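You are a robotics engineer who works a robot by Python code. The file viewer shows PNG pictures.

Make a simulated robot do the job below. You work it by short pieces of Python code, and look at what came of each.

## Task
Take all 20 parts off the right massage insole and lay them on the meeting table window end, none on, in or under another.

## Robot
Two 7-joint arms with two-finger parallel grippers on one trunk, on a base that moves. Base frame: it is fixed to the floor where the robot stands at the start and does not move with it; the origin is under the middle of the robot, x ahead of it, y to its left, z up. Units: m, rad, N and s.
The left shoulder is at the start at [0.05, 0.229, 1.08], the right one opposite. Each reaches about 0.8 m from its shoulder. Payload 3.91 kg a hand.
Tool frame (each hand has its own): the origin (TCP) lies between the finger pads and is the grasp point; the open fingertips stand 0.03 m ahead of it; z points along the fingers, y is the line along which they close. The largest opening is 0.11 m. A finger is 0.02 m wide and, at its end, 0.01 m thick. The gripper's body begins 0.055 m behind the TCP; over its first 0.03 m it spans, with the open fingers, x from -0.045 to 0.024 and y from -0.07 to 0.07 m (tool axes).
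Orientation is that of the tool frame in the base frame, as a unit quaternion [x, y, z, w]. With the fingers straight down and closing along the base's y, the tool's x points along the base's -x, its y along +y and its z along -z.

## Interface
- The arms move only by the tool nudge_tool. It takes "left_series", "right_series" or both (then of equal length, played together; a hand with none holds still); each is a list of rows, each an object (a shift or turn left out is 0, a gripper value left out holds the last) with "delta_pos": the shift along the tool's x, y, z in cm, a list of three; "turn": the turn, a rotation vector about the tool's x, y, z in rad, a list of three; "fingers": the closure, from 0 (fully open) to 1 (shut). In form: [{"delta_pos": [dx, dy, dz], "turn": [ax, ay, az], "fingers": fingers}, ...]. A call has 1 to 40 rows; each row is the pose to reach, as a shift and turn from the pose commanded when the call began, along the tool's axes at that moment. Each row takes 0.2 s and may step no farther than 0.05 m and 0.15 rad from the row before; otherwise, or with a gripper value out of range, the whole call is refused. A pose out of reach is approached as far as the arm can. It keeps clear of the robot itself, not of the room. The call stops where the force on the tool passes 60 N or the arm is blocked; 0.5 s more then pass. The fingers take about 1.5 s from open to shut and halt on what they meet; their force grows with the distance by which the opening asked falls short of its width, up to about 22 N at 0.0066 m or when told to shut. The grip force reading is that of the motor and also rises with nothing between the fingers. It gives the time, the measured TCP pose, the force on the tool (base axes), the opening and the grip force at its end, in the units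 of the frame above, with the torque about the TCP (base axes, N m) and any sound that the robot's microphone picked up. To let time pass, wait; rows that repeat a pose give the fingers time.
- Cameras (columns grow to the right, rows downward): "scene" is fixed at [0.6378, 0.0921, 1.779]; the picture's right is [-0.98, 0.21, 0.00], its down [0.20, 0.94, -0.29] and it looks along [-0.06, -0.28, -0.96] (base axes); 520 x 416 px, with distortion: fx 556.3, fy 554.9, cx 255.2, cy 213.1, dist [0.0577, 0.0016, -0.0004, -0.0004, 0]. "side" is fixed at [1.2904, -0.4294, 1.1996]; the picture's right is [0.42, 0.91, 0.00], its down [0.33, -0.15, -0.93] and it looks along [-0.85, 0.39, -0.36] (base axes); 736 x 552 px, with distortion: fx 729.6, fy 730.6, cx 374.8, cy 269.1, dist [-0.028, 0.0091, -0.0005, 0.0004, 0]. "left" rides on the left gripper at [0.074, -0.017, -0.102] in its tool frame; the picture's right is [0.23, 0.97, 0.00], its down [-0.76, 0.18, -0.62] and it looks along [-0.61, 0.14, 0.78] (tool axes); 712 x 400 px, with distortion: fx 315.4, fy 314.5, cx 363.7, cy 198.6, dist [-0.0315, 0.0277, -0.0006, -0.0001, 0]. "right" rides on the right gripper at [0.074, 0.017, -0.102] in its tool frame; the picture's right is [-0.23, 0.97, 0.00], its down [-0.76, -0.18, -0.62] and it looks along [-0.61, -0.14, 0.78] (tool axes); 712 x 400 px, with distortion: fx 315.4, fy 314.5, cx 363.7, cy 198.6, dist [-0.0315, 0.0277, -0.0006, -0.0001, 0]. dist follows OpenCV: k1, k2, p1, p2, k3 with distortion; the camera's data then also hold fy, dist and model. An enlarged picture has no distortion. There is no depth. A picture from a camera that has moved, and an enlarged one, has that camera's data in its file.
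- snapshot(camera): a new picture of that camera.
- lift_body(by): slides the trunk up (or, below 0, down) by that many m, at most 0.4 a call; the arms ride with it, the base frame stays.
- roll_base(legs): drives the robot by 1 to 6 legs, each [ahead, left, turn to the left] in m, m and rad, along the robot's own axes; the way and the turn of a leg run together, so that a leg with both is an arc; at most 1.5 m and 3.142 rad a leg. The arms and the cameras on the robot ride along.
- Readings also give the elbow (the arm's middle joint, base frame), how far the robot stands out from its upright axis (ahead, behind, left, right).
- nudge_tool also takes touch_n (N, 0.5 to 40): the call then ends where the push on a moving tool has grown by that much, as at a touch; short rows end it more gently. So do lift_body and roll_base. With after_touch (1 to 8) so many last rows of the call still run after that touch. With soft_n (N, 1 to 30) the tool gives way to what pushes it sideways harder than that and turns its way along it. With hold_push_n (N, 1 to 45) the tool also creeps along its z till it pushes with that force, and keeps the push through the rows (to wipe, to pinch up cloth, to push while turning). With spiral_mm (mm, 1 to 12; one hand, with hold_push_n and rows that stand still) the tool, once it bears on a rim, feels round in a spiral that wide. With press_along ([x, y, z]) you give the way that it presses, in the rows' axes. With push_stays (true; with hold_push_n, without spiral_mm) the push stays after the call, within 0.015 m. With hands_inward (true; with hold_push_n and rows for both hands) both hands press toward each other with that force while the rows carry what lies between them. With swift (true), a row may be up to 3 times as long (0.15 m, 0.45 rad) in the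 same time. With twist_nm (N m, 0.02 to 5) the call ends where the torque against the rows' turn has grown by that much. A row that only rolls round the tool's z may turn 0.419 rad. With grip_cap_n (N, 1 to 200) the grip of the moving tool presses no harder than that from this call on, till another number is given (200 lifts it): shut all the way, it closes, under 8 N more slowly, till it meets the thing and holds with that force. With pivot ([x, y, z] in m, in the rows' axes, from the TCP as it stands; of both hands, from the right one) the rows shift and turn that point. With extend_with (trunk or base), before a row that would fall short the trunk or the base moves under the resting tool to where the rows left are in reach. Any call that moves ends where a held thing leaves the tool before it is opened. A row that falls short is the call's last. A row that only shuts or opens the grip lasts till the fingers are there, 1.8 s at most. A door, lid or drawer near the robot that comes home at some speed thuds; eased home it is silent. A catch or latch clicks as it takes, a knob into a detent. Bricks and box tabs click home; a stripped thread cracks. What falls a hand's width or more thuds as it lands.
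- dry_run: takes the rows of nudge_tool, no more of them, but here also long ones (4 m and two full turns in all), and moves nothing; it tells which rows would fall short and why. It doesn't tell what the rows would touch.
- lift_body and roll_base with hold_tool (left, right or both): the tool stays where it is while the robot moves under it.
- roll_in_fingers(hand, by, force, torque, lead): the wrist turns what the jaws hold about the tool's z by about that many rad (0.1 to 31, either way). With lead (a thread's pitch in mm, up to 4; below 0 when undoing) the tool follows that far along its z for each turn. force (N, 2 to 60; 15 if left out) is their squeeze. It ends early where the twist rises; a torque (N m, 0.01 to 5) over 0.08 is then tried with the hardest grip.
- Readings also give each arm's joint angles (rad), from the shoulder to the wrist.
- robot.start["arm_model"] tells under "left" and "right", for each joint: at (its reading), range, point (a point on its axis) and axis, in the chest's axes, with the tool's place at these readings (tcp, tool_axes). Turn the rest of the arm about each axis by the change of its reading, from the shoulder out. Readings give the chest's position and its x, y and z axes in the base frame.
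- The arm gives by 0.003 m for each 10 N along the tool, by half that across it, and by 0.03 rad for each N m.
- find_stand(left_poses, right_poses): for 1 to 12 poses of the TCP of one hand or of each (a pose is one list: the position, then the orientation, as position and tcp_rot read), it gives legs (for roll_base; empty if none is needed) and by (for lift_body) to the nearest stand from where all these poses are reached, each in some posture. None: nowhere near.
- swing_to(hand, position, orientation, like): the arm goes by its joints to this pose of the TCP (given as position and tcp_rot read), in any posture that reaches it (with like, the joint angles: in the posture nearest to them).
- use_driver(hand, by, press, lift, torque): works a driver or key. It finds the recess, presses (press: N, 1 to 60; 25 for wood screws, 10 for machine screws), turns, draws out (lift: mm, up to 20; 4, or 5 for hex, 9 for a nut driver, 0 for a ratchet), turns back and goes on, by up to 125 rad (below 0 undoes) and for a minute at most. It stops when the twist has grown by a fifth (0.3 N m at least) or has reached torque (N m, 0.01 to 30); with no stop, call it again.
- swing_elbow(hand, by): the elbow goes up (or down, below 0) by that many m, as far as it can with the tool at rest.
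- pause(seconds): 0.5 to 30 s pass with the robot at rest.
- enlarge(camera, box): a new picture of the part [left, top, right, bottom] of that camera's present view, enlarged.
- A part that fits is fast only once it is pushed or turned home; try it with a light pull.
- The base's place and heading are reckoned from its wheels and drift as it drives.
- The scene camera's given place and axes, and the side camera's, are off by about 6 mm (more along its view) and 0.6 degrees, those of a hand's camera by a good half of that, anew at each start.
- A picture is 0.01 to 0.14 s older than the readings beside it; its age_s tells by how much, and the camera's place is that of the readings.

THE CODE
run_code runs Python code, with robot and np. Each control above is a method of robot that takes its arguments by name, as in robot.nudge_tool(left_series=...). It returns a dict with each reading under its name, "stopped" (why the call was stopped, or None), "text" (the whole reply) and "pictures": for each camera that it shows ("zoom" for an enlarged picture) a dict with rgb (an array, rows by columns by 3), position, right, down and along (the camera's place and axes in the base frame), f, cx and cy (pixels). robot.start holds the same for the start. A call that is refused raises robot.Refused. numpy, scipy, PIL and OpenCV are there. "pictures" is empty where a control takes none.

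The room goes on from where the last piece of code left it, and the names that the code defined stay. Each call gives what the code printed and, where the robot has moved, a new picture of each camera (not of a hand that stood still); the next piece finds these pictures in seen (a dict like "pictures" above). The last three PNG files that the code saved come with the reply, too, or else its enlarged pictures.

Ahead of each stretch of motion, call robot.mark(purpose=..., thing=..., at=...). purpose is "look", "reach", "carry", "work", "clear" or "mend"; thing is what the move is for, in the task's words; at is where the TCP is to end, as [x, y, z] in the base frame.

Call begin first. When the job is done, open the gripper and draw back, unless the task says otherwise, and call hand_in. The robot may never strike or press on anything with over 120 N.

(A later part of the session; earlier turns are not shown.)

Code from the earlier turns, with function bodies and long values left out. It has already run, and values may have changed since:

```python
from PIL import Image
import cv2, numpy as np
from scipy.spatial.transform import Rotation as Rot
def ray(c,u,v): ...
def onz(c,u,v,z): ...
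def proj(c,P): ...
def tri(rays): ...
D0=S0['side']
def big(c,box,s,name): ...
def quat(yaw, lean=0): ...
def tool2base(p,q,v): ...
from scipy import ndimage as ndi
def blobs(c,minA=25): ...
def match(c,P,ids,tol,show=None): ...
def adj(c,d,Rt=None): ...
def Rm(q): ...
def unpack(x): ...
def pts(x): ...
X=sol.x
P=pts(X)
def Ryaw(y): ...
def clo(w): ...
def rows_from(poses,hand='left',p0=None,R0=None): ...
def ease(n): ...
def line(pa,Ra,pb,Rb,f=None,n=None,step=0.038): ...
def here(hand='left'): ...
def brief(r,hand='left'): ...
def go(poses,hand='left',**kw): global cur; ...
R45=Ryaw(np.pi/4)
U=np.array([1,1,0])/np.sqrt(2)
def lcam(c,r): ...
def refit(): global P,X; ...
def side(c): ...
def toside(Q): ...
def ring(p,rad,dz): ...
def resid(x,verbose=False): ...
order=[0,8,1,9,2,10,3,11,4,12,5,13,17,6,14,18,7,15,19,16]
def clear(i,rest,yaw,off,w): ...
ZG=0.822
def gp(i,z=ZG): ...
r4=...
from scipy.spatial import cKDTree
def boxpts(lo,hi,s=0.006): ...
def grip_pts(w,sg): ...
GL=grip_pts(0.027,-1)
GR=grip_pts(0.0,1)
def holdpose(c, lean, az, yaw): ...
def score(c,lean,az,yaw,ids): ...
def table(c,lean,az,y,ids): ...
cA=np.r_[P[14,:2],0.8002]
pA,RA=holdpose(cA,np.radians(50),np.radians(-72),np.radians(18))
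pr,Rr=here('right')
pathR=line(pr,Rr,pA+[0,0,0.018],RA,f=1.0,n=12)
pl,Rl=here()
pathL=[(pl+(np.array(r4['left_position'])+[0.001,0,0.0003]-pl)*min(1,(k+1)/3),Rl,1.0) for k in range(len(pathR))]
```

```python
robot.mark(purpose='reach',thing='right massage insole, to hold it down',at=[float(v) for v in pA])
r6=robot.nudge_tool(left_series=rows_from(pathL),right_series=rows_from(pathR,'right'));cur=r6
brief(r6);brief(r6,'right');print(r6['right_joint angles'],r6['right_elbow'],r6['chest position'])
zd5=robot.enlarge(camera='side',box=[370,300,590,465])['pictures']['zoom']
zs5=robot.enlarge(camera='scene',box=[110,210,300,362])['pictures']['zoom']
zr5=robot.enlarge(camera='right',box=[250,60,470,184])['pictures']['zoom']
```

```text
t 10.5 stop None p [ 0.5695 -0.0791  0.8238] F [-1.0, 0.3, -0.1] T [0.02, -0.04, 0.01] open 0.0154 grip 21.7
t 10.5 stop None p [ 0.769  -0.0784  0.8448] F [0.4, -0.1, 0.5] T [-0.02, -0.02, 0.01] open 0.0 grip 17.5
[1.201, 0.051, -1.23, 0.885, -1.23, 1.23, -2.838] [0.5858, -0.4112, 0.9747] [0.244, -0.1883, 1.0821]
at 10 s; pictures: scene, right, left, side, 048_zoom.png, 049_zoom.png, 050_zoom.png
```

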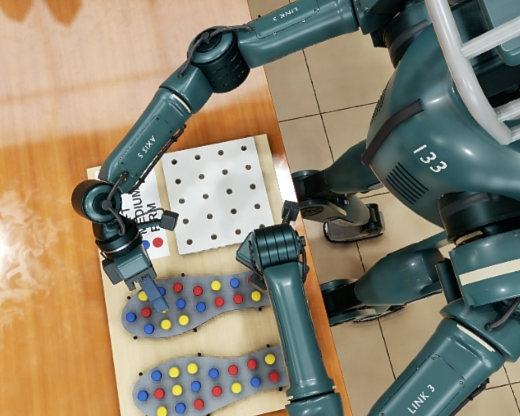

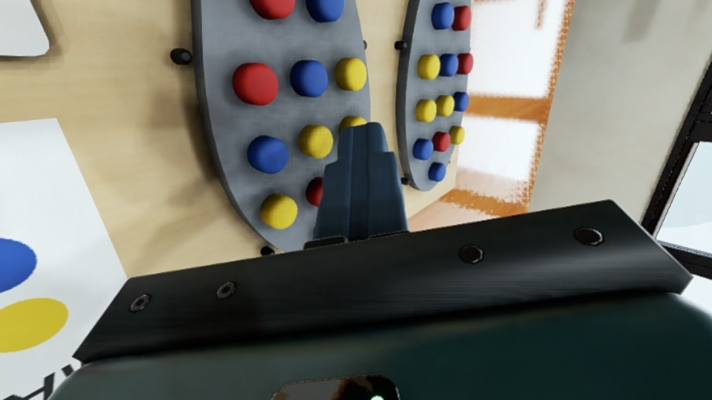

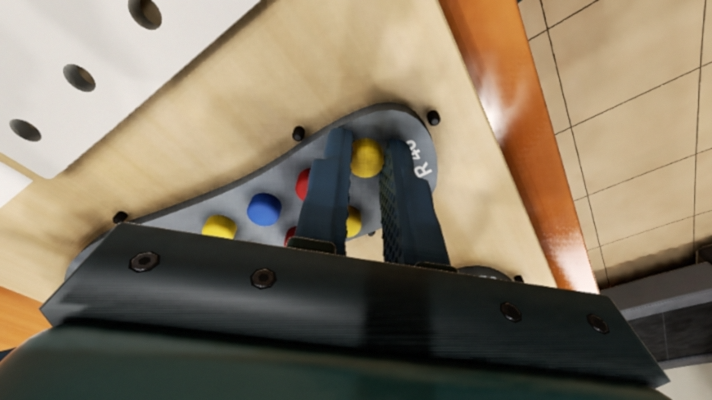

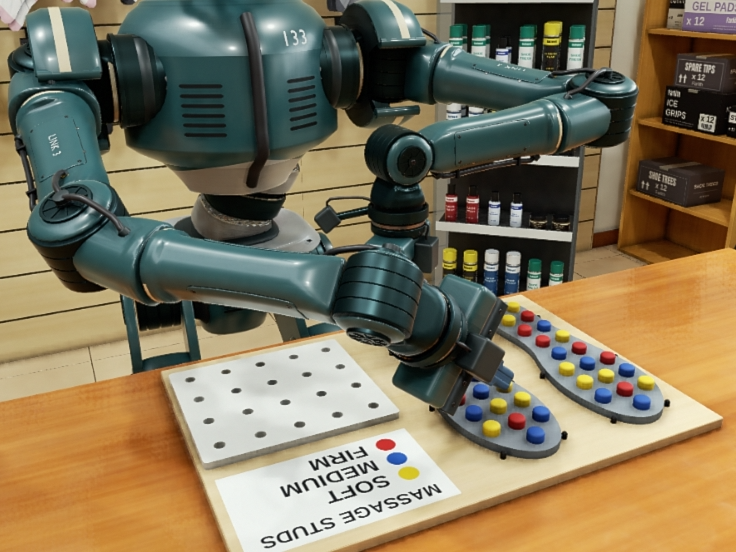

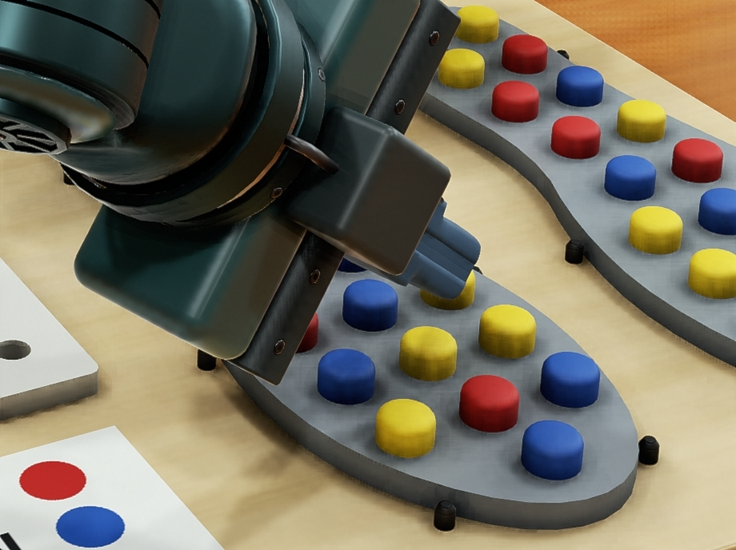

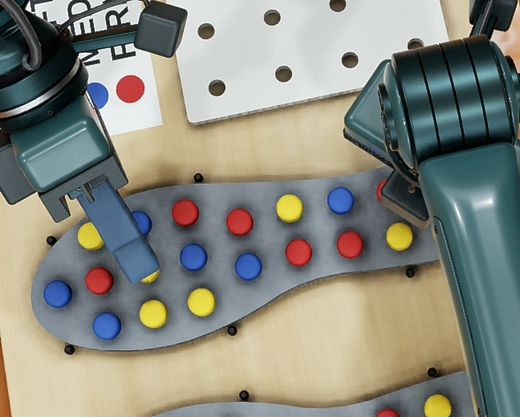

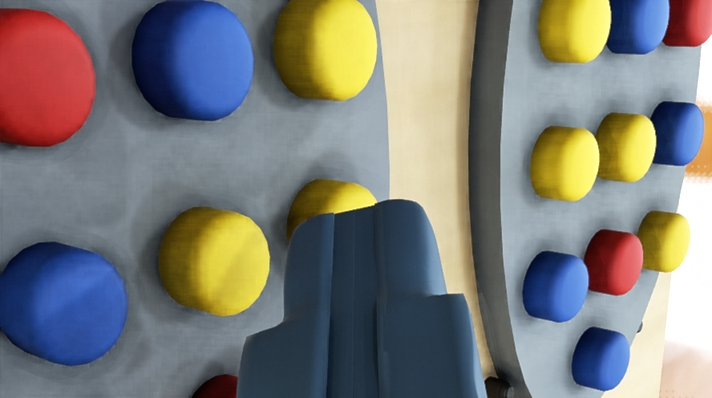

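```python
robot.mark(purpose='work',thing='right massage insole, hold it down',at=[float(v) for v in pA])
pr,Rr=here('right')
r7=go([(pA+[0,0.001,z],RA,1.0) for z in (0.012,0.006,0.002,-0.001,-0.004)],'right',touch_n=3)
print(r7['text'][:300])
dn=[float(v) for v in here('right')[1].inv().apply([0,0,-1])]
r8=robot.nudge_tool(right_series=[{'fingers':1.0}]*6,hold_push_n=20,press_along=dn,push_stays=True);cur=r8
print(r8['text'])
```

```text
t 12.1 stop stopped in row 5 (right hand): the force on the tool changed by as much as was asked; the commanded pose now lies on the row's line, as far along as the tool got p [ 0.7691 -0.0781  0.8269] F [-0.6, -0.6, -0.2] T [-0.01, -0.03, -0.03] open 0.0 grip 17.1
time: 12.1
left_position: [0.5695, -0.0791, 0.8239]
left_tcp_rot: [-0.382, 0.924, 0.001, -0.002]
left_ft_force: [1.0, -0.7, 0.4]
left_wrist_torque: [-0.01, 0.0, 0.0]
left_opening: 0.0154
left_gripper_force: 22.2
left_joint angles: [1.414, 0.672, -1.655, 2.217, -1.775, 1.503, -0.798]
left_elbow: [0.5
time: 13.4
left_position: [0.5688, -0.0788, 0.8261]
left_tcp_rot: [-0.382, 0.924, 0.002, 0.002]
left_ft_force: [2.6, 1.2, 0.7]
left_mean force: [1.51, 0.69, 0.47]
left_wrist_torque: [0.06, -0.08, -0.01]
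left_opening: 0.0154
left_gripper_force: 22.2
left_joint angles: [1.414, 0.672, -1.656, 2.217, -1.778, 1.503, -0.798]
left_elbow: [0.545, 0.2208, 1.0407]
right_position: [0.7697, -0.0785, 0.827]
right_tcp_rot: [-0.14, 0.891, 0.426, -0.064]
right_ft_force: [-3.4, -3.5, 19.8]
right_mean force: [-2.47, -3.16, 15.23]
right_still pressing with: 20
right_wrist_torque: [0.21, 0.22, 0.04]
right_opening: 0.0
right_gripper_force: 17.0
right_joint angles: [1.169, 0.04, -1.227, 0.85, -1.229, 1.21, -2.885]
right_elbow: [0.5814, -0.4116, 0.9644]
right joints allow a turn about the tool's z of: [6.109, 0.0]
trunk travel left (down, up): [-0.301, 0.202]
robot x, y, heading: [0.2448, -0.1858, -0.004]
stands out: [0.621, 0.295, 0.466, 0.296]
chest position: [0.2441, -0.1882, 1.0807]
chest axes: [[1.0, -0.0021, 0.0018], [0.0021, 1.0, 0.0007], [-0.0018, -0.0007, 1.0]]
at 13 s; pictures: scene, right, side
```

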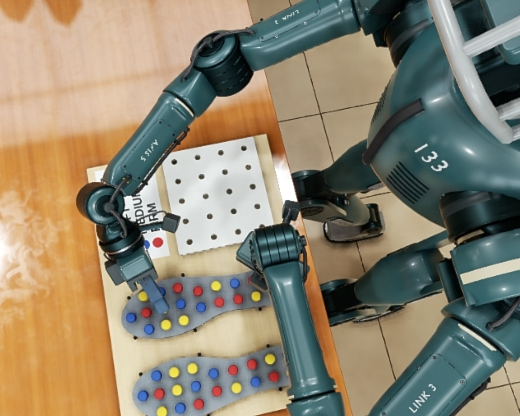

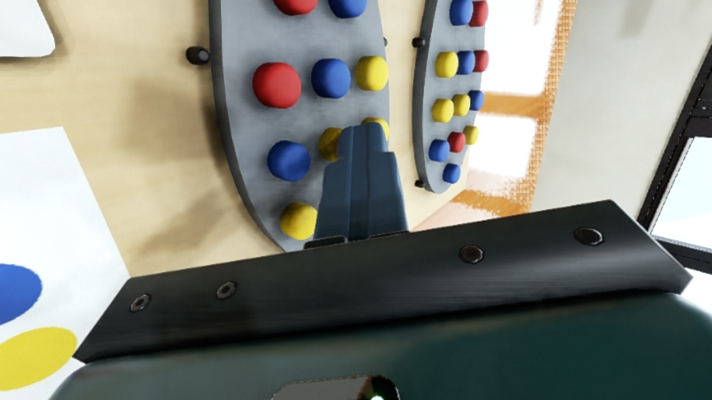

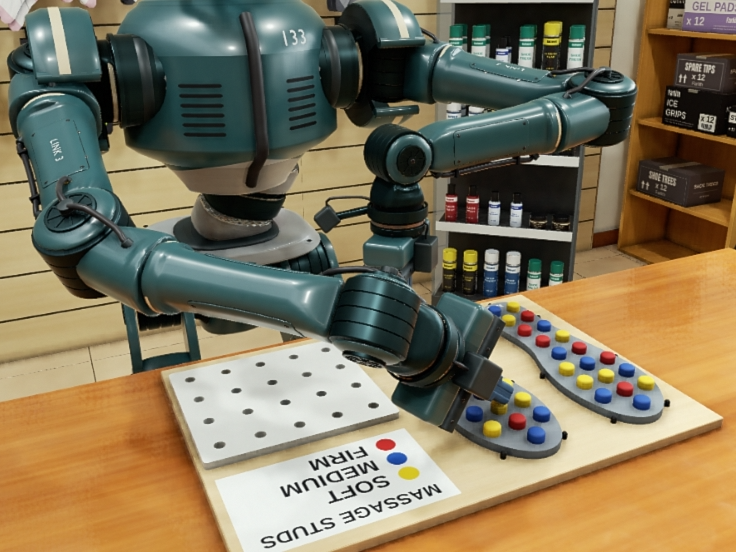

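```python
za_=robot.enlarge(camera='left',box=[270,80,470,192])['pictures']['zoom']
robot.mark(purpose='work',thing='part 1, pull it out of the right massage insole',at=[0.569,-0.079,0.842])
p,R=here()
r9=go([(p+[0,0,z],R,1.0) for z in (0.002,0.004,0.007,0.011,0.016)])
print(r9['text'])
zz=robot.enlarge(camera='left',box=[270,80,470,192])
```

```text
t 15.5 stop None p [ 0.5707 -0.0803  0.8395] F [-0.7, -1.1, -0.9] T [-0.04, 0.0, -0.02] open 0.0154 grip 21.3
time: 15.5
left_position: [0.5707, -0.0803, 0.8395]
left_tcp_rot: [-0.383, 0.924, 0.003, -0.001]
left_ft_force: [-0.7, -1.1, -0.9]
left_wrist_torque: [-0.04, 0.0, -0.02]
left_opening: 0.0154
left_gripper_force: 21.3
left_joint angles: [1.438, 0.675, -1.628, 2.222, -1.735, 1.525, -0.801]
left_elbow: [0.5462, 0.2202, 1.0443]
right_position: [0.7698, -0.0784, 0.827]
right_tcp_rot: [-0.14, 0.891, 0.426, -0.064]
right_ft_force: [-2.5, -2.4, 20.0]
right_still pressing with: 20
right_wrist_torque: [0.22, 0.16, 0.05]
right_opening: 0.0
right_gripper_force: 17.2
right_joint angles: [1.169, 0.038, -1.227, 0.85, -1.229, 1.21, -2.885]
right_elbow: [0.5814, -0.4116, 0.9644]
left joints allow a turn about the tool's z of: [2.094, -3.84]
trunk travel left (down, up): [-0.301, 0.202]
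robot x, y, heading: [0.2447, -0.1858, -0.004]
stands out: [0.621, 0.295, 0.466, 0.296]
chest position: [0.2441, -0.1882, 1.0807]
chest axes: [[1.0, -0.0021, 0.0019], [0.0021, 1.0, 0.0007], [-0.0019, -0.0007, 1.0]]
at 16 s; pictures: scene, left, side, 055_zoom.png, 057_zoom.png
```

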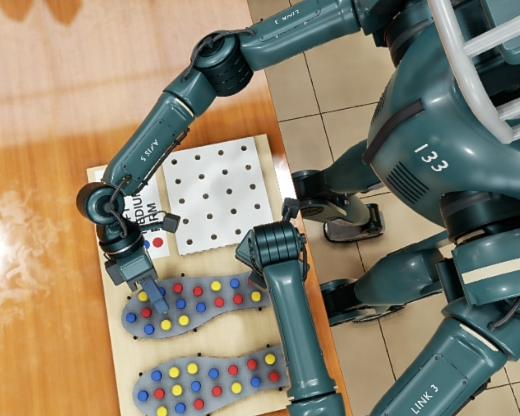

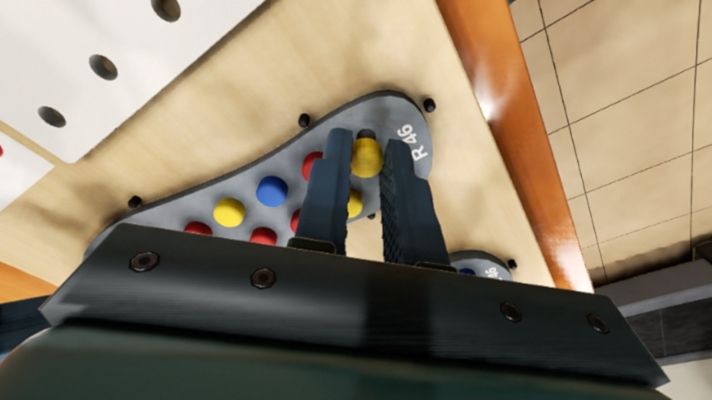

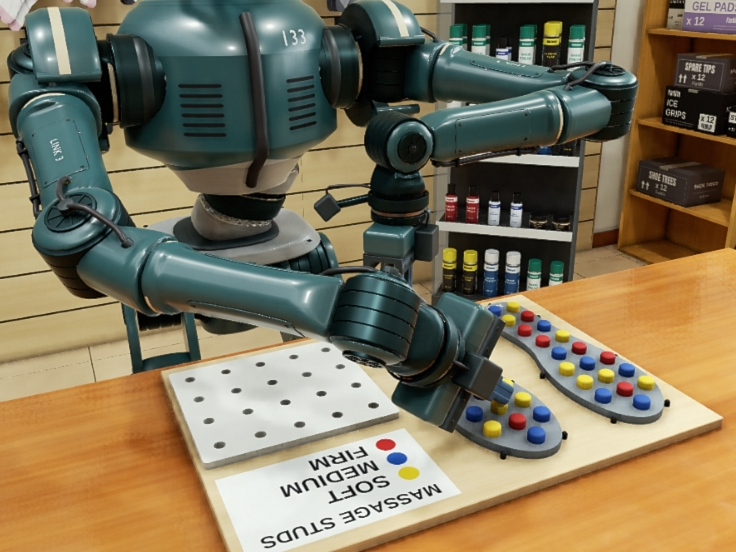

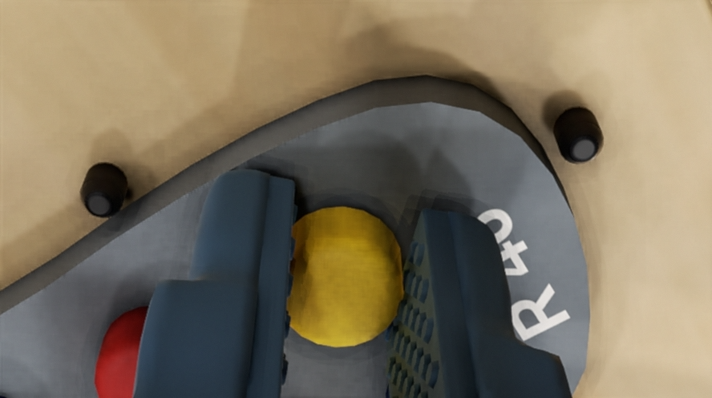

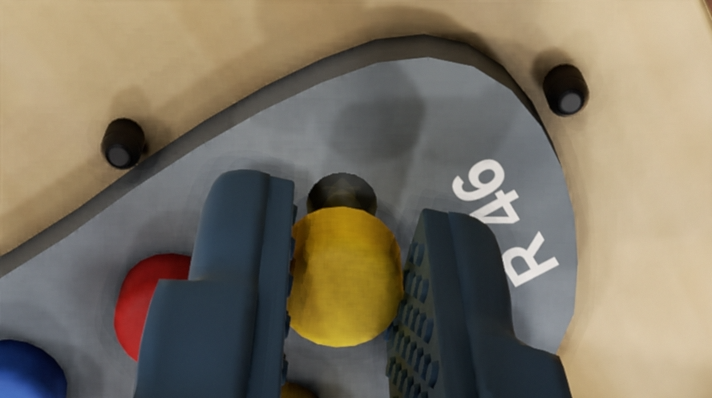

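```python
def arc(pa,pb,top,step=0.044,R=None,f=None,r0=0.012,r1=0.010):
    """a flowing up-over-down path from pa to pb"""
    pa=np.array(pa,float);pb=np.array(pb,float);t=np.linspace(0,1,400)
    s=t**3*(10-15*t+6*t*t)
    base=pa[2]+(pb[2]-pa[2])*s
    C=np.c_[pa[0]+(pb[0]-pa[0])*s,pa[1]+(pb[1]-pa[1])*s,base+(top-base)*np.clip(1-(2*t-1)**4,0,1)]
    L=np.r_[0,np.cumsum(np.linalg.norm(np.diff(C,axis=0),axis=1))]
    for n in range(3,38):
        k=np.arange(n);d=np.minimum(np.minimum(r0+0.013*k,r1+0.013*k[::-1]),step)
        if d.sum()>=L[-1]: break
    d=np.cumsum(d)*L[-1]/d.sum()
    return [(np.array([np.interp(x,L,C[:,j]) for j in range(3)]),R45 if R is None else R,f) for x in d]
spots=[np.array([x,y]) for x in (0.57,0.615,0.66,0.705,0.75) for y in (0.34,0.295,0.25,0.205)]
# table height from the board's foot in the side view and its corner from above
print([onz(side(D0),*p,z).round(3) for p in [(721,428),(721,418)] for z in (0.765,0.775,0.781)])
def sp(k,z): return np.r_[spots[k],z]-0.0025*U
pth=arc(here()[0],sp(0,0.826),0.872,f=1.0)
print(np.array([q[0] for q in pth]).round(3))
print(robot.dry_run(left_series=rows_from(pth))['text'])
robot.mark(purpose='carry',thing='part 1 to the meeting table window end',at=[float(v) for v in sp(0,0.808)])
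r10=go(pth);brief(r10,'right')
zd6=robot.enlarge(camera='side',box=[580,215,700,305])['pictures']['zoom']
```

```text
[array([0.858, 0.154, 0.765]), array([0.868, 0.14 , 0.775]), array([0.874, 0.132, 0.781]), array([0.844, 0.169, 0.765]), array([0.855, 0.155, 0.775]), array([0.861, 0.147, 0.781])]
[[ 0.571 -0.08   0.851]
 [ 0.571 -0.064  0.866]
 [ 0.57  -0.029  0.87 ]
 [ 0.57   0.013  0.872]
 [ 0.57   0.054  0.872]
 [ 0.57   0.095  0.872]
 [ 0.569  0.137  0.872]
 [ 0.569  0.178  0.872]
 [ 0.569  0.22   0.872]
 [ 0.569  0.261  0.871]
 [ 0.568  0.302  0.868]
 [ 0.568  0.333  0.856]
 [ 0.568  0.338  0.835]
 [ 0.568  0.338  0.826]]
every row is in reach
t 18.7 stop None p [0.5683 0.3399 0.8254] F [0.5, 0.1, -0.7] T [0.02, 0.01, 0.01] open 0.0154 grip 22.1
t 18.7 stop None p [ 0.7698 -0.0784  0.827 ] F [-2.9, -3.6, 19.8] T [0.22, 0.14, 0.06] open 0.0 grip 17.3
at 19 s; pictures: scene, left, side, 061_zoom.png
```

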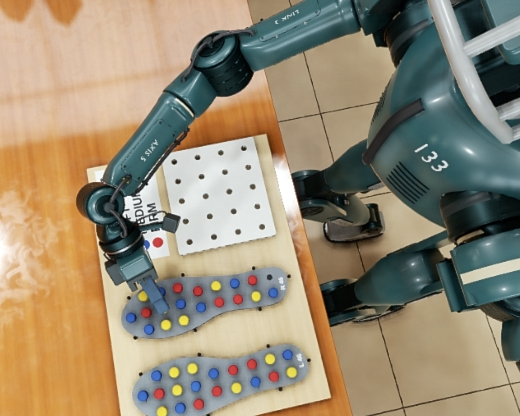

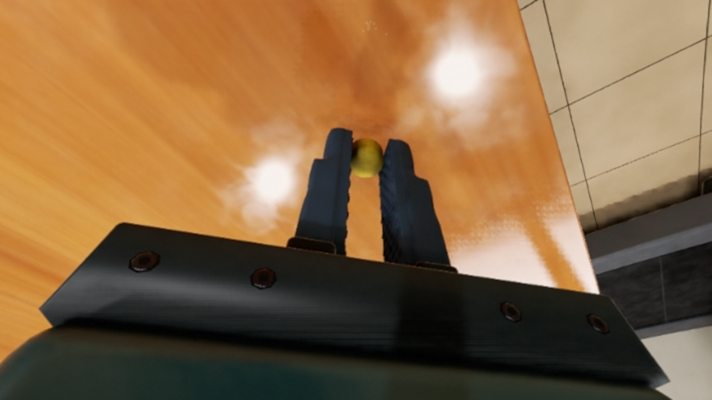

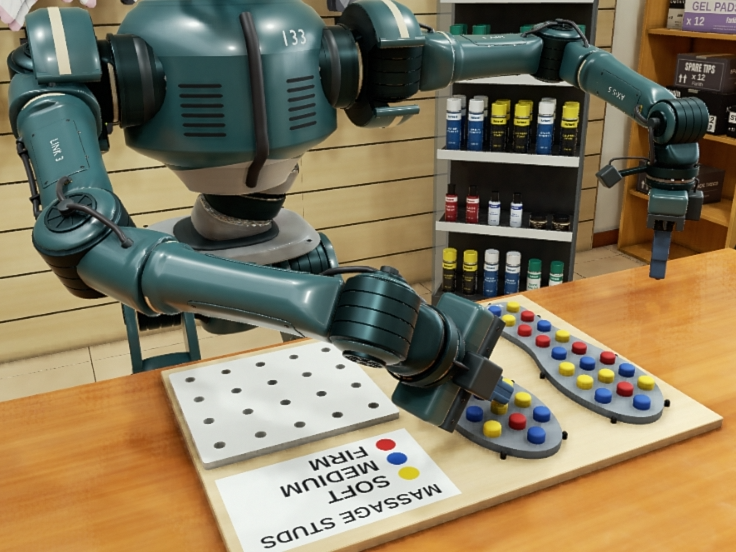

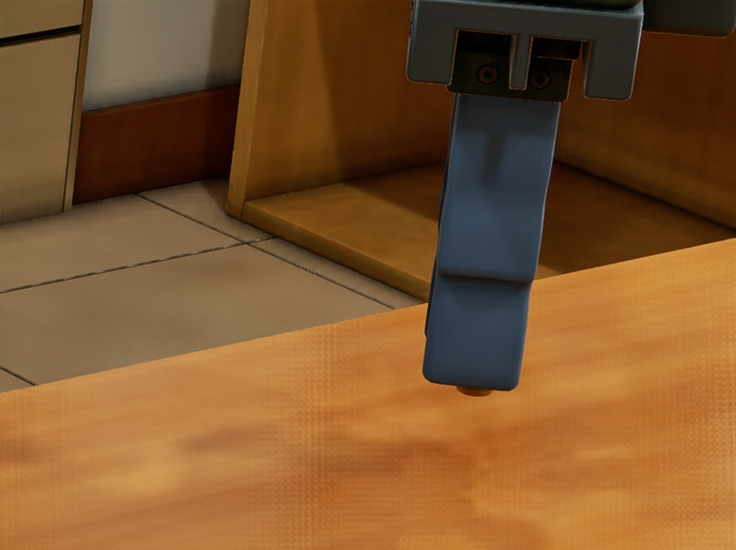

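```python
r11=go([(sp(0,z),R45,1.0) for z in (0.820,0.815,0.812,0.810,0.808,0.806,0.804,0.802)],touch_n=2.5)
zd6=robot.enlarge(camera='side',box=[600,240,720,330])['pictures']['zoom']
zz=robot.enlarge(camera='left',box=[270,80,470,192])
```

```text
t 20.9 stop stopped in row 8 (left hand): the force on the tool changed by as much as was asked; the commanded pose now lies on the row's line, as far along as the tool got p [0.5672 0.3372 0.8079] F [0.2, -0.4, -0.5] T [0.01, -0.02, 0.02] open 0.0154 grip 22.1
at 21 s; pictures: scene, left, side, 064_zoom.png, 065_zoom.png
```

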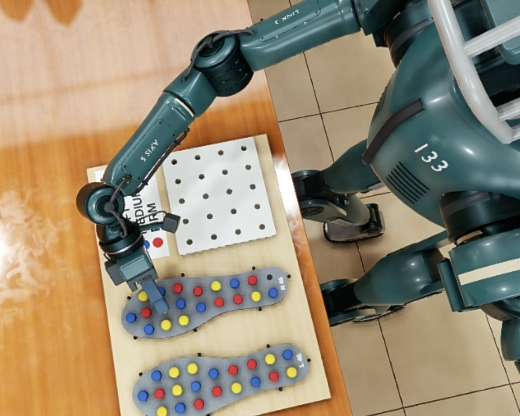

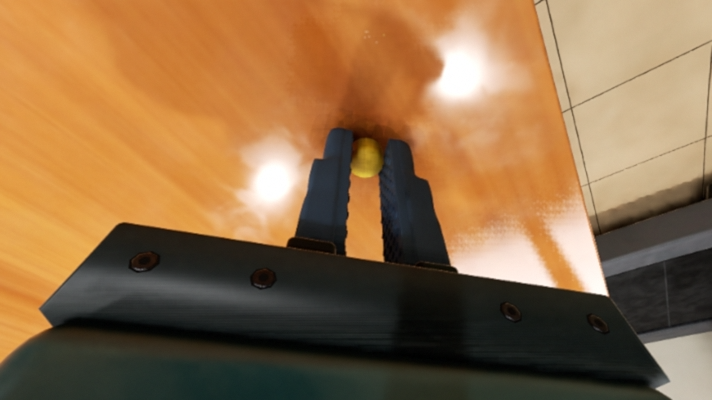

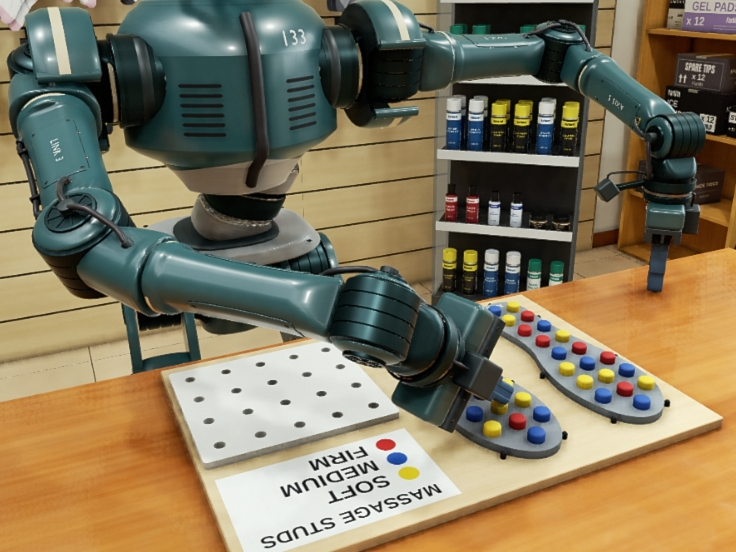

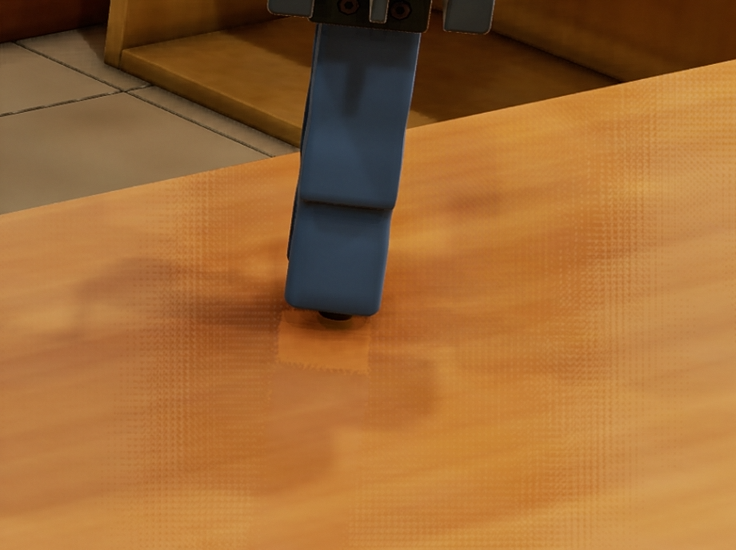

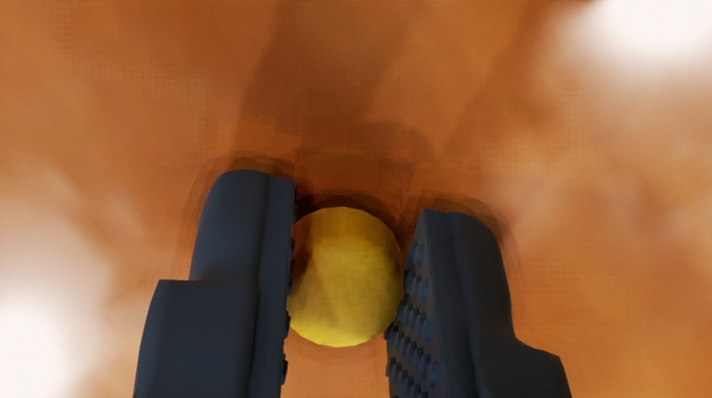

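```python
robot.mark(purpose='clear',thing='part 1',at=[0.567,0.337,0.808])
W=0.0265
r12=robot.nudge_tool(left_series=[{'fingers':clo(W)}]);cur=r12;brief(r12)
zz=robot.enlarge(camera='left',box=[270,80,470,192])
zs6=robot.enlarge(camera='scene',box=[110,210,300,362])['pictures']['zoom']
def fromscene(z,ids,show=None):
    c=adj(z,X[0:6]);odo=X[24:27];Q=toside(P)
    m=match(c,Q,ids,0.006,show);out={}
    for i,b in m.items():
        q=onz(c,b['u'],b['v'],P[i,2]);q=(q-[0.25+odo[0],-0.18+odo[1],0])@Rot.from_euler('z',odo[2]).as_matrix()+[0.25,-0.18,0]
        out[i]=(q,b['A'])
    return out
for i,(q,A) in fromscene(zs6,range(1,20)).items(): print(i,((q-P[i])[:2]*1e3).round(1),A)
```

```text
t 21.5 stop None p [0.5674 0.3377 0.8069] F [0.2, -0.2, -0.5] T [-0.03, 0.01, 0.0] open 0.0264 grip 0.1
1 [0.7 0.5] 582
2 [0.6 0.8] 576
3 [1.  0.7] 614
4 [0.9 0.8] 601
5 [1.  1.1] 608
6 [-2.5 -0.6] 249
7 [2.  1.7] 561
8 [0.4 0.1] 578
9 [0.5 0.1] 610
10 [0.6 0.4] 591
11 [0.8 0.7] 599
12 [0.4 0.6] 596
13 [0.6 0.8] 604
15 [0.9 1.4] 620
16 [0.6 1.6] 614
17 [0.4 1. ] 638
18 [0.4 1.2] 647
19 [0.4 1.3] 619
at 21 s; pictures: scene, left, side, 068_zoom.png, 069_zoom.png
```

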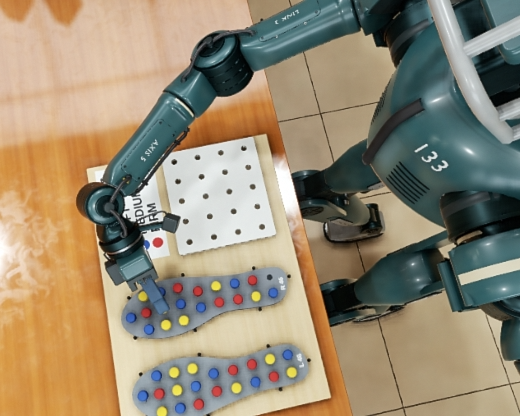

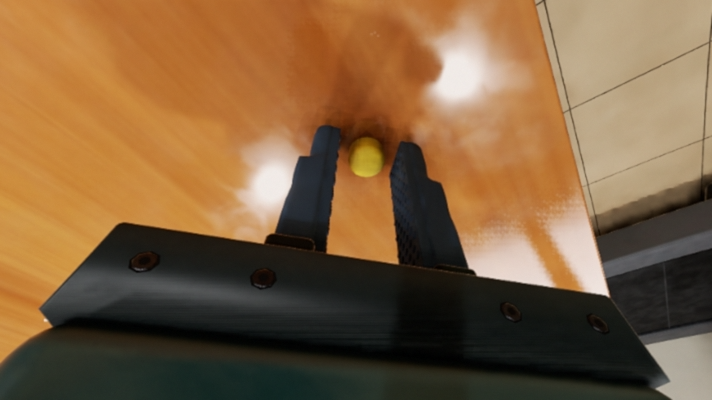

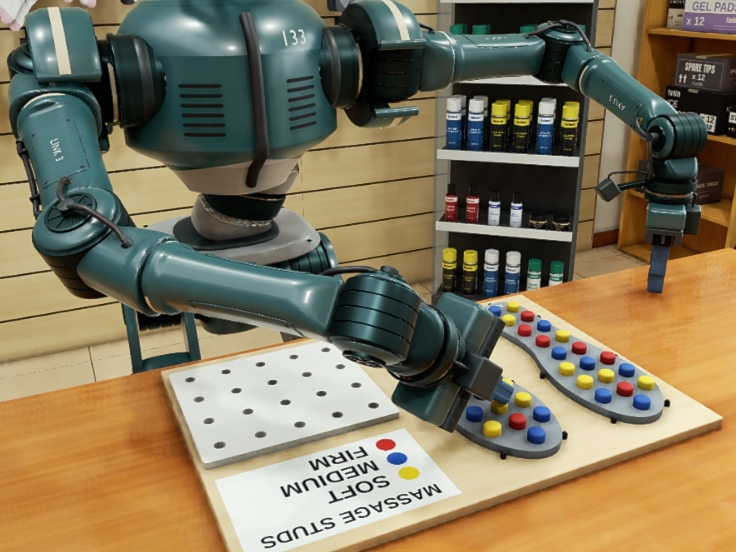

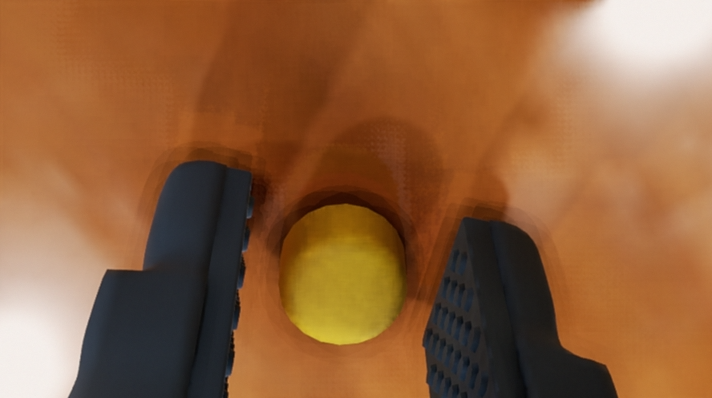

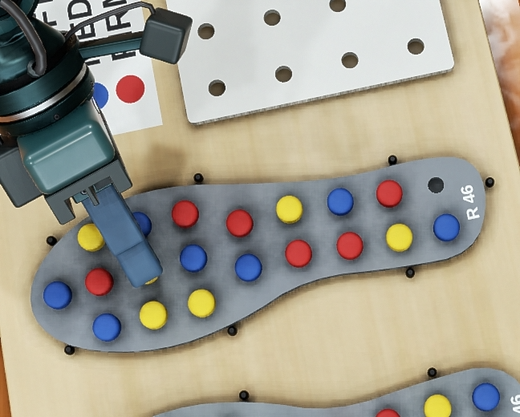

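```python
def blobs(c,minA=25):
    hsv=cv2.cvtColor(cv2.GaussianBlur(c['rgb'],(0,0),0.8),cv2.COLOR_RGB2HSV).astype(float)
    h,s,v=hsv[...,0]*2,hsv[...,1]/255,hsv[...,2]/255
    M={'Y':(h>36)&(h<70)&(s>0.55)&(v>0.12),'R':((h<12)|(h>340))&(s>0.42)&(v>0.10),'B':(h>212)&(h<245)&(s>0.5)&(v>0.10)}
    out=[]
    for k,m in M.items():
        m=ndi.binary_fill_holes(ndi.binary_opening(m,iterations=2))
        lab,n=ndi.label(m)
        for j,sl in enumerate(ndi.find_objects(lab)):
            mm=lab[sl]==j+1;A=mm.sum()
            if A<minA: continue
            yy,xx=np.nonzero(mm);yy=yy+sl[0].start;xx=xx+sl[1].start
            edge=xx.min()<=1 or yy.min()<=1 or xx.max()>=m.shape[1]-2 or yy.max()>=m.shape[0]-2
            hull=cv2.convexHull(np.stack([xx,yy],1).astype(np.int32))
            out.append(dict(c=k,u=xx.mean(),v=yy.mean(),A=A,edge=edge,hull=hull,w=xx.max()-xx.min()+1,h=yy.max()-yy.min()+1))
    return out
Pn=P.copy()
Pn[:,0]+=0.0005;Pn[:,1]+=0.0002+0.0013*(P[:,0]-0.57)/0.25
def gp(i,z=ZG): return np.r_[Pn[i,:2],z]-0.0025*U
done=[0]
def name(i): return 'part %d'%(order.index(i)+1)
def look_stud(i,show='look.png'):
    z=robot.enlarge(camera='left',box=[270,70,470,182])['pictures']['zoom'];c=lcam(z,cur)
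    m=match(c,Pn,[i],0.006,show)
    if i not in m: print('no outline');return None
    q=onz(c,m[i]['u'],m[i]['v'],Pn[i,2]);print('seen off by mm',((q-Pn[i])[:2]*1e3).round(1),'area',m[i]['A'],'wh',m[i]['w'],m[i]['h']);return q
def approach(i):
    robot.mark(purpose='reach',thing=name(i)+' on the right massage insole',at=[float(v) for v in gp(i)])
    p,R=here();p1=p+[0,0,0.013]
    return go([(p1,R45,clo(W))]+arc(p1,gp(i,0.840),0.868,f=clo(W),r0=0.02))
r=approach(8);q=look_stud(8)
zd7=robot.enlarge(camera='side',box=[600,240,720,330])['pictures']['zoom']
Image.fromarray(zd7['rgb']).save('a.png')
```

```text
t 24.7 stop None p [ 0.5694 -0.0516  0.8395] F [-0.7, 0.1, 1.0] T [0.03, 0.03, 0.02] open 0.0264 grip 0.1
seen off by mm [0.  0.1] area 11846 wh 116 128
at 25 s; pictures: scene, left, side, look.png, a.png
```

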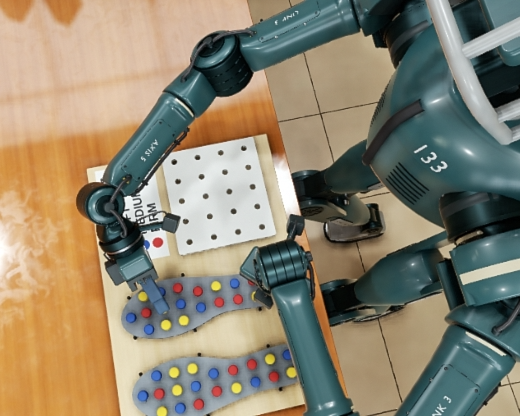

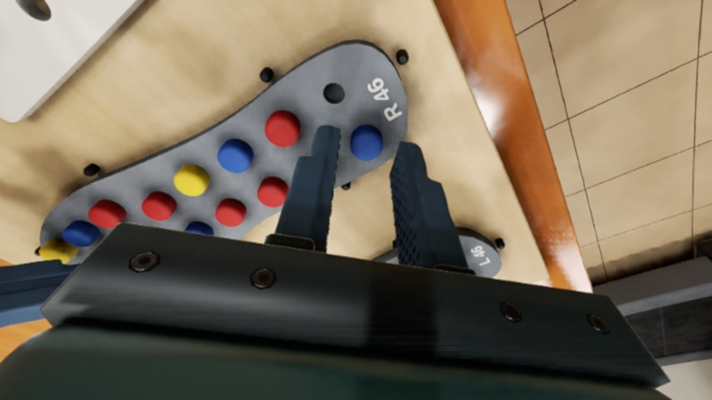

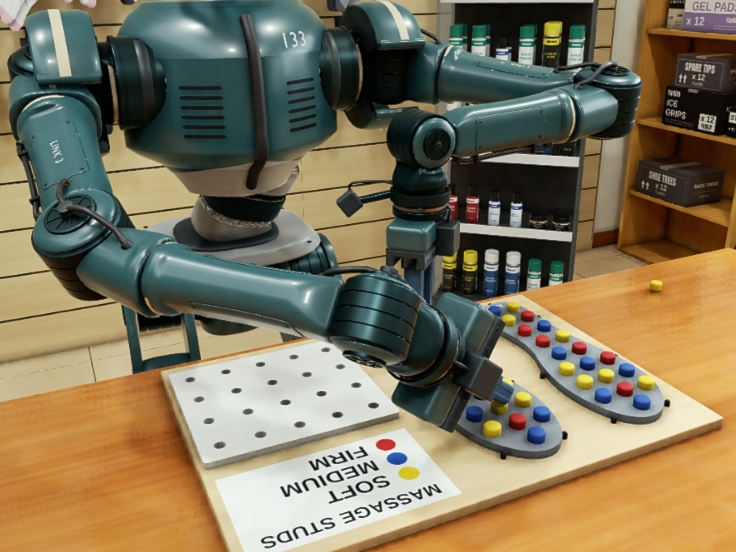

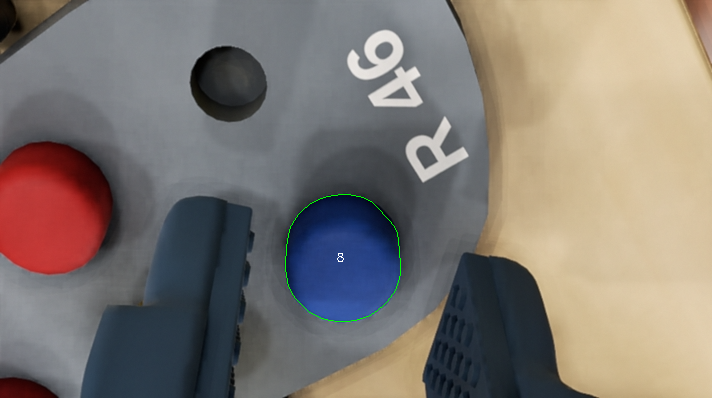

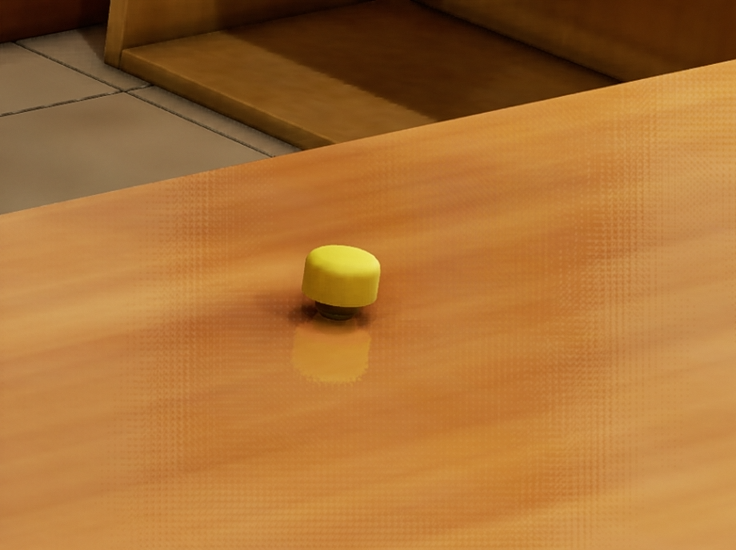

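```python
def grasp(i,q=None):
    g=gp(i) if q is None else np.r_[q[:2],ZG]-0.0025*U
    return go([(g+[0,0,0.011],R45,clo(W)),(g+[0,0,0.004],R45,clo(W)),(g,R45,clo(W)),(g,R45,1.0)])
def pull(i):
    p,R=here()
    robot.mark(purpose='work',thing=name(i)+', pull it out of the right massage insole',at=[float(v) for v in p+[0,0,0.018]])
    return go([(p+[0,0,z],R,1.0) for z in (0.002,0.005,0.010,0.018)])
ra=grasp(8,q)
z1=robot.enlarge(camera='left',box=[270,80,470,192])
if ra['stopped'] is None and 0.013<ra['left_opening']<0.018:
    rb=pull(8);brief(rb,'right');print(rb['text'][-300:])
    z2=robot.enlarge(camera='left',box=[270,80,470,192])
```

```text
t 26.5 stop None p [ 0.5696 -0.05    0.8209] F [0.0, -0.1, 0.9] T [0.03, -0.01, -0.03] open 0.0152 grip 22.1
t 27.6 stop None p [ 0.569  -0.0492  0.8401] F [0.4, 0.4, -0.3] T [0.01, 0.0, -0.01] open 0.0152 grip 22.1
t 27.6 stop None p [ 0.7698 -0.0783  0.827 ] F [-3.0, -3.7, 19.7] T [0.21, 0.18, 0.05] open 0.0 grip 17.3
he tool's z of: [2.094, -3.84]
trunk travel left (down, up): [-0.301, 0.202]
robot x, y, heading: [0.2447, -0.1858, -0.004]
stands out: [0.621, 0.295, 0.495, 0.296]
chest position: [0.2441, -0.1873, 1.0788]
chest axes: [[1.0, -0.002, 0.0019], [0.002, 1.0, 0.0007], [-0.0019, -0.0007, 1.0]]
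heard: pop
at 28 s; pictures: scene, left, side, 076_zoom.png, 078_zoom.png
```

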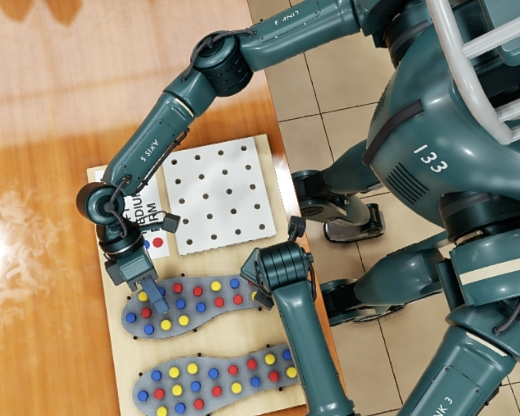

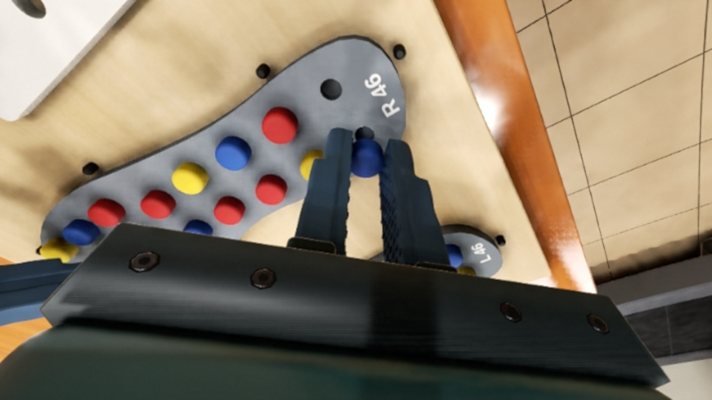

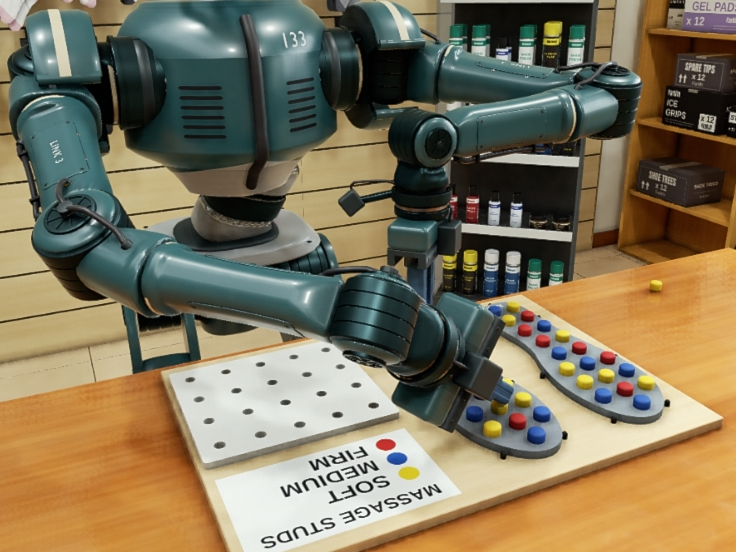

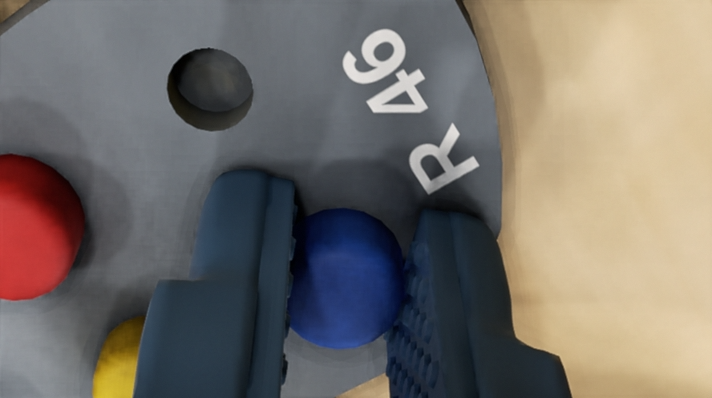

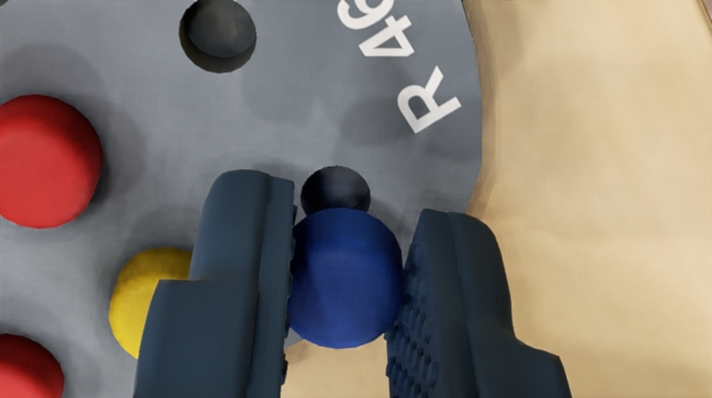

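```python
def place(i,zg):
    k=len(done);zc_=zg-0.0152
    robot.mark(purpose='carry',thing=name(i)+' to the meeting table window end',at=[float(v) for v in sp(k,zc_)])
    r=go(arc(here()[0],sp(k,zc_+0.006),0.870,f=1.0,r0=0.014,r1=0.007))
    assert r['stopped'] is None and 0.012<r['left_opening']<0.018,'carry'
    p,R=here()
    r=go([(np.r_[p[:2],zc_+d],R45,1.0) for d in (0.003,0.001,-0.0005,-0.002,-0.0035,-0.005,-0.0065)],touch_n=2.2)
    assert (r['stopped'] is not None or r['left_ft_force'][2]>1.5) and abs(r['left_position'][2]-zc_)<0.003,'touch'
    robot.mark(purpose='clear',thing=name(i),at=[float(v) for v in r['left_position']])
    global cur
    r=robot.nudge_tool(left_series=[{'fingers':clo(W)}]);cur=r;brief(r)
    done.append(i)
    return robot.enlarge(camera='left',box=[270,80,470,192])['pictures']['zoom']
zp=place(8,ra['left_position'][2]);Image.fromarray(zp['rgb']).save('a.png')
r=approach(1);q=look_stud(1)
```

```text
t 30.6 stop None p [0.5687 0.2934 0.8122] F [-0.2, -0.2, 0.3] T [-0.02, 0.02, 0.01] open 0.0152 grip 22.2
t 32.0 stop stopped in row 5 (left hand): the force on the tool changed by as much as was asked; the commanded pose now lies on the row's line, as far along as the tool got p [0.5685 0.294  0.8058] F [0.2, -0.3, 0.9] T [-0.05, 0.02, 0.01] open 0.0152 grip 22.0
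t 32.6 stop None p [0.5677 0.2943 0.8046] F [0.3, -0.4, 0.2] T [-0.01, 0.0, -0.01] open 0.0263 grip 0.1
t 35.6 stop None p [ 0.5994 -0.08    0.8396] F [0.6, 0.1, 0.7] T [-0.01, -0.02, -0.02] open 0.0263 grip 0.0
seen off by mm [-0.5  0.9] area 12047 wh 117 129
at 36 s; pictures: scene, left, side, a.png, look.png
```

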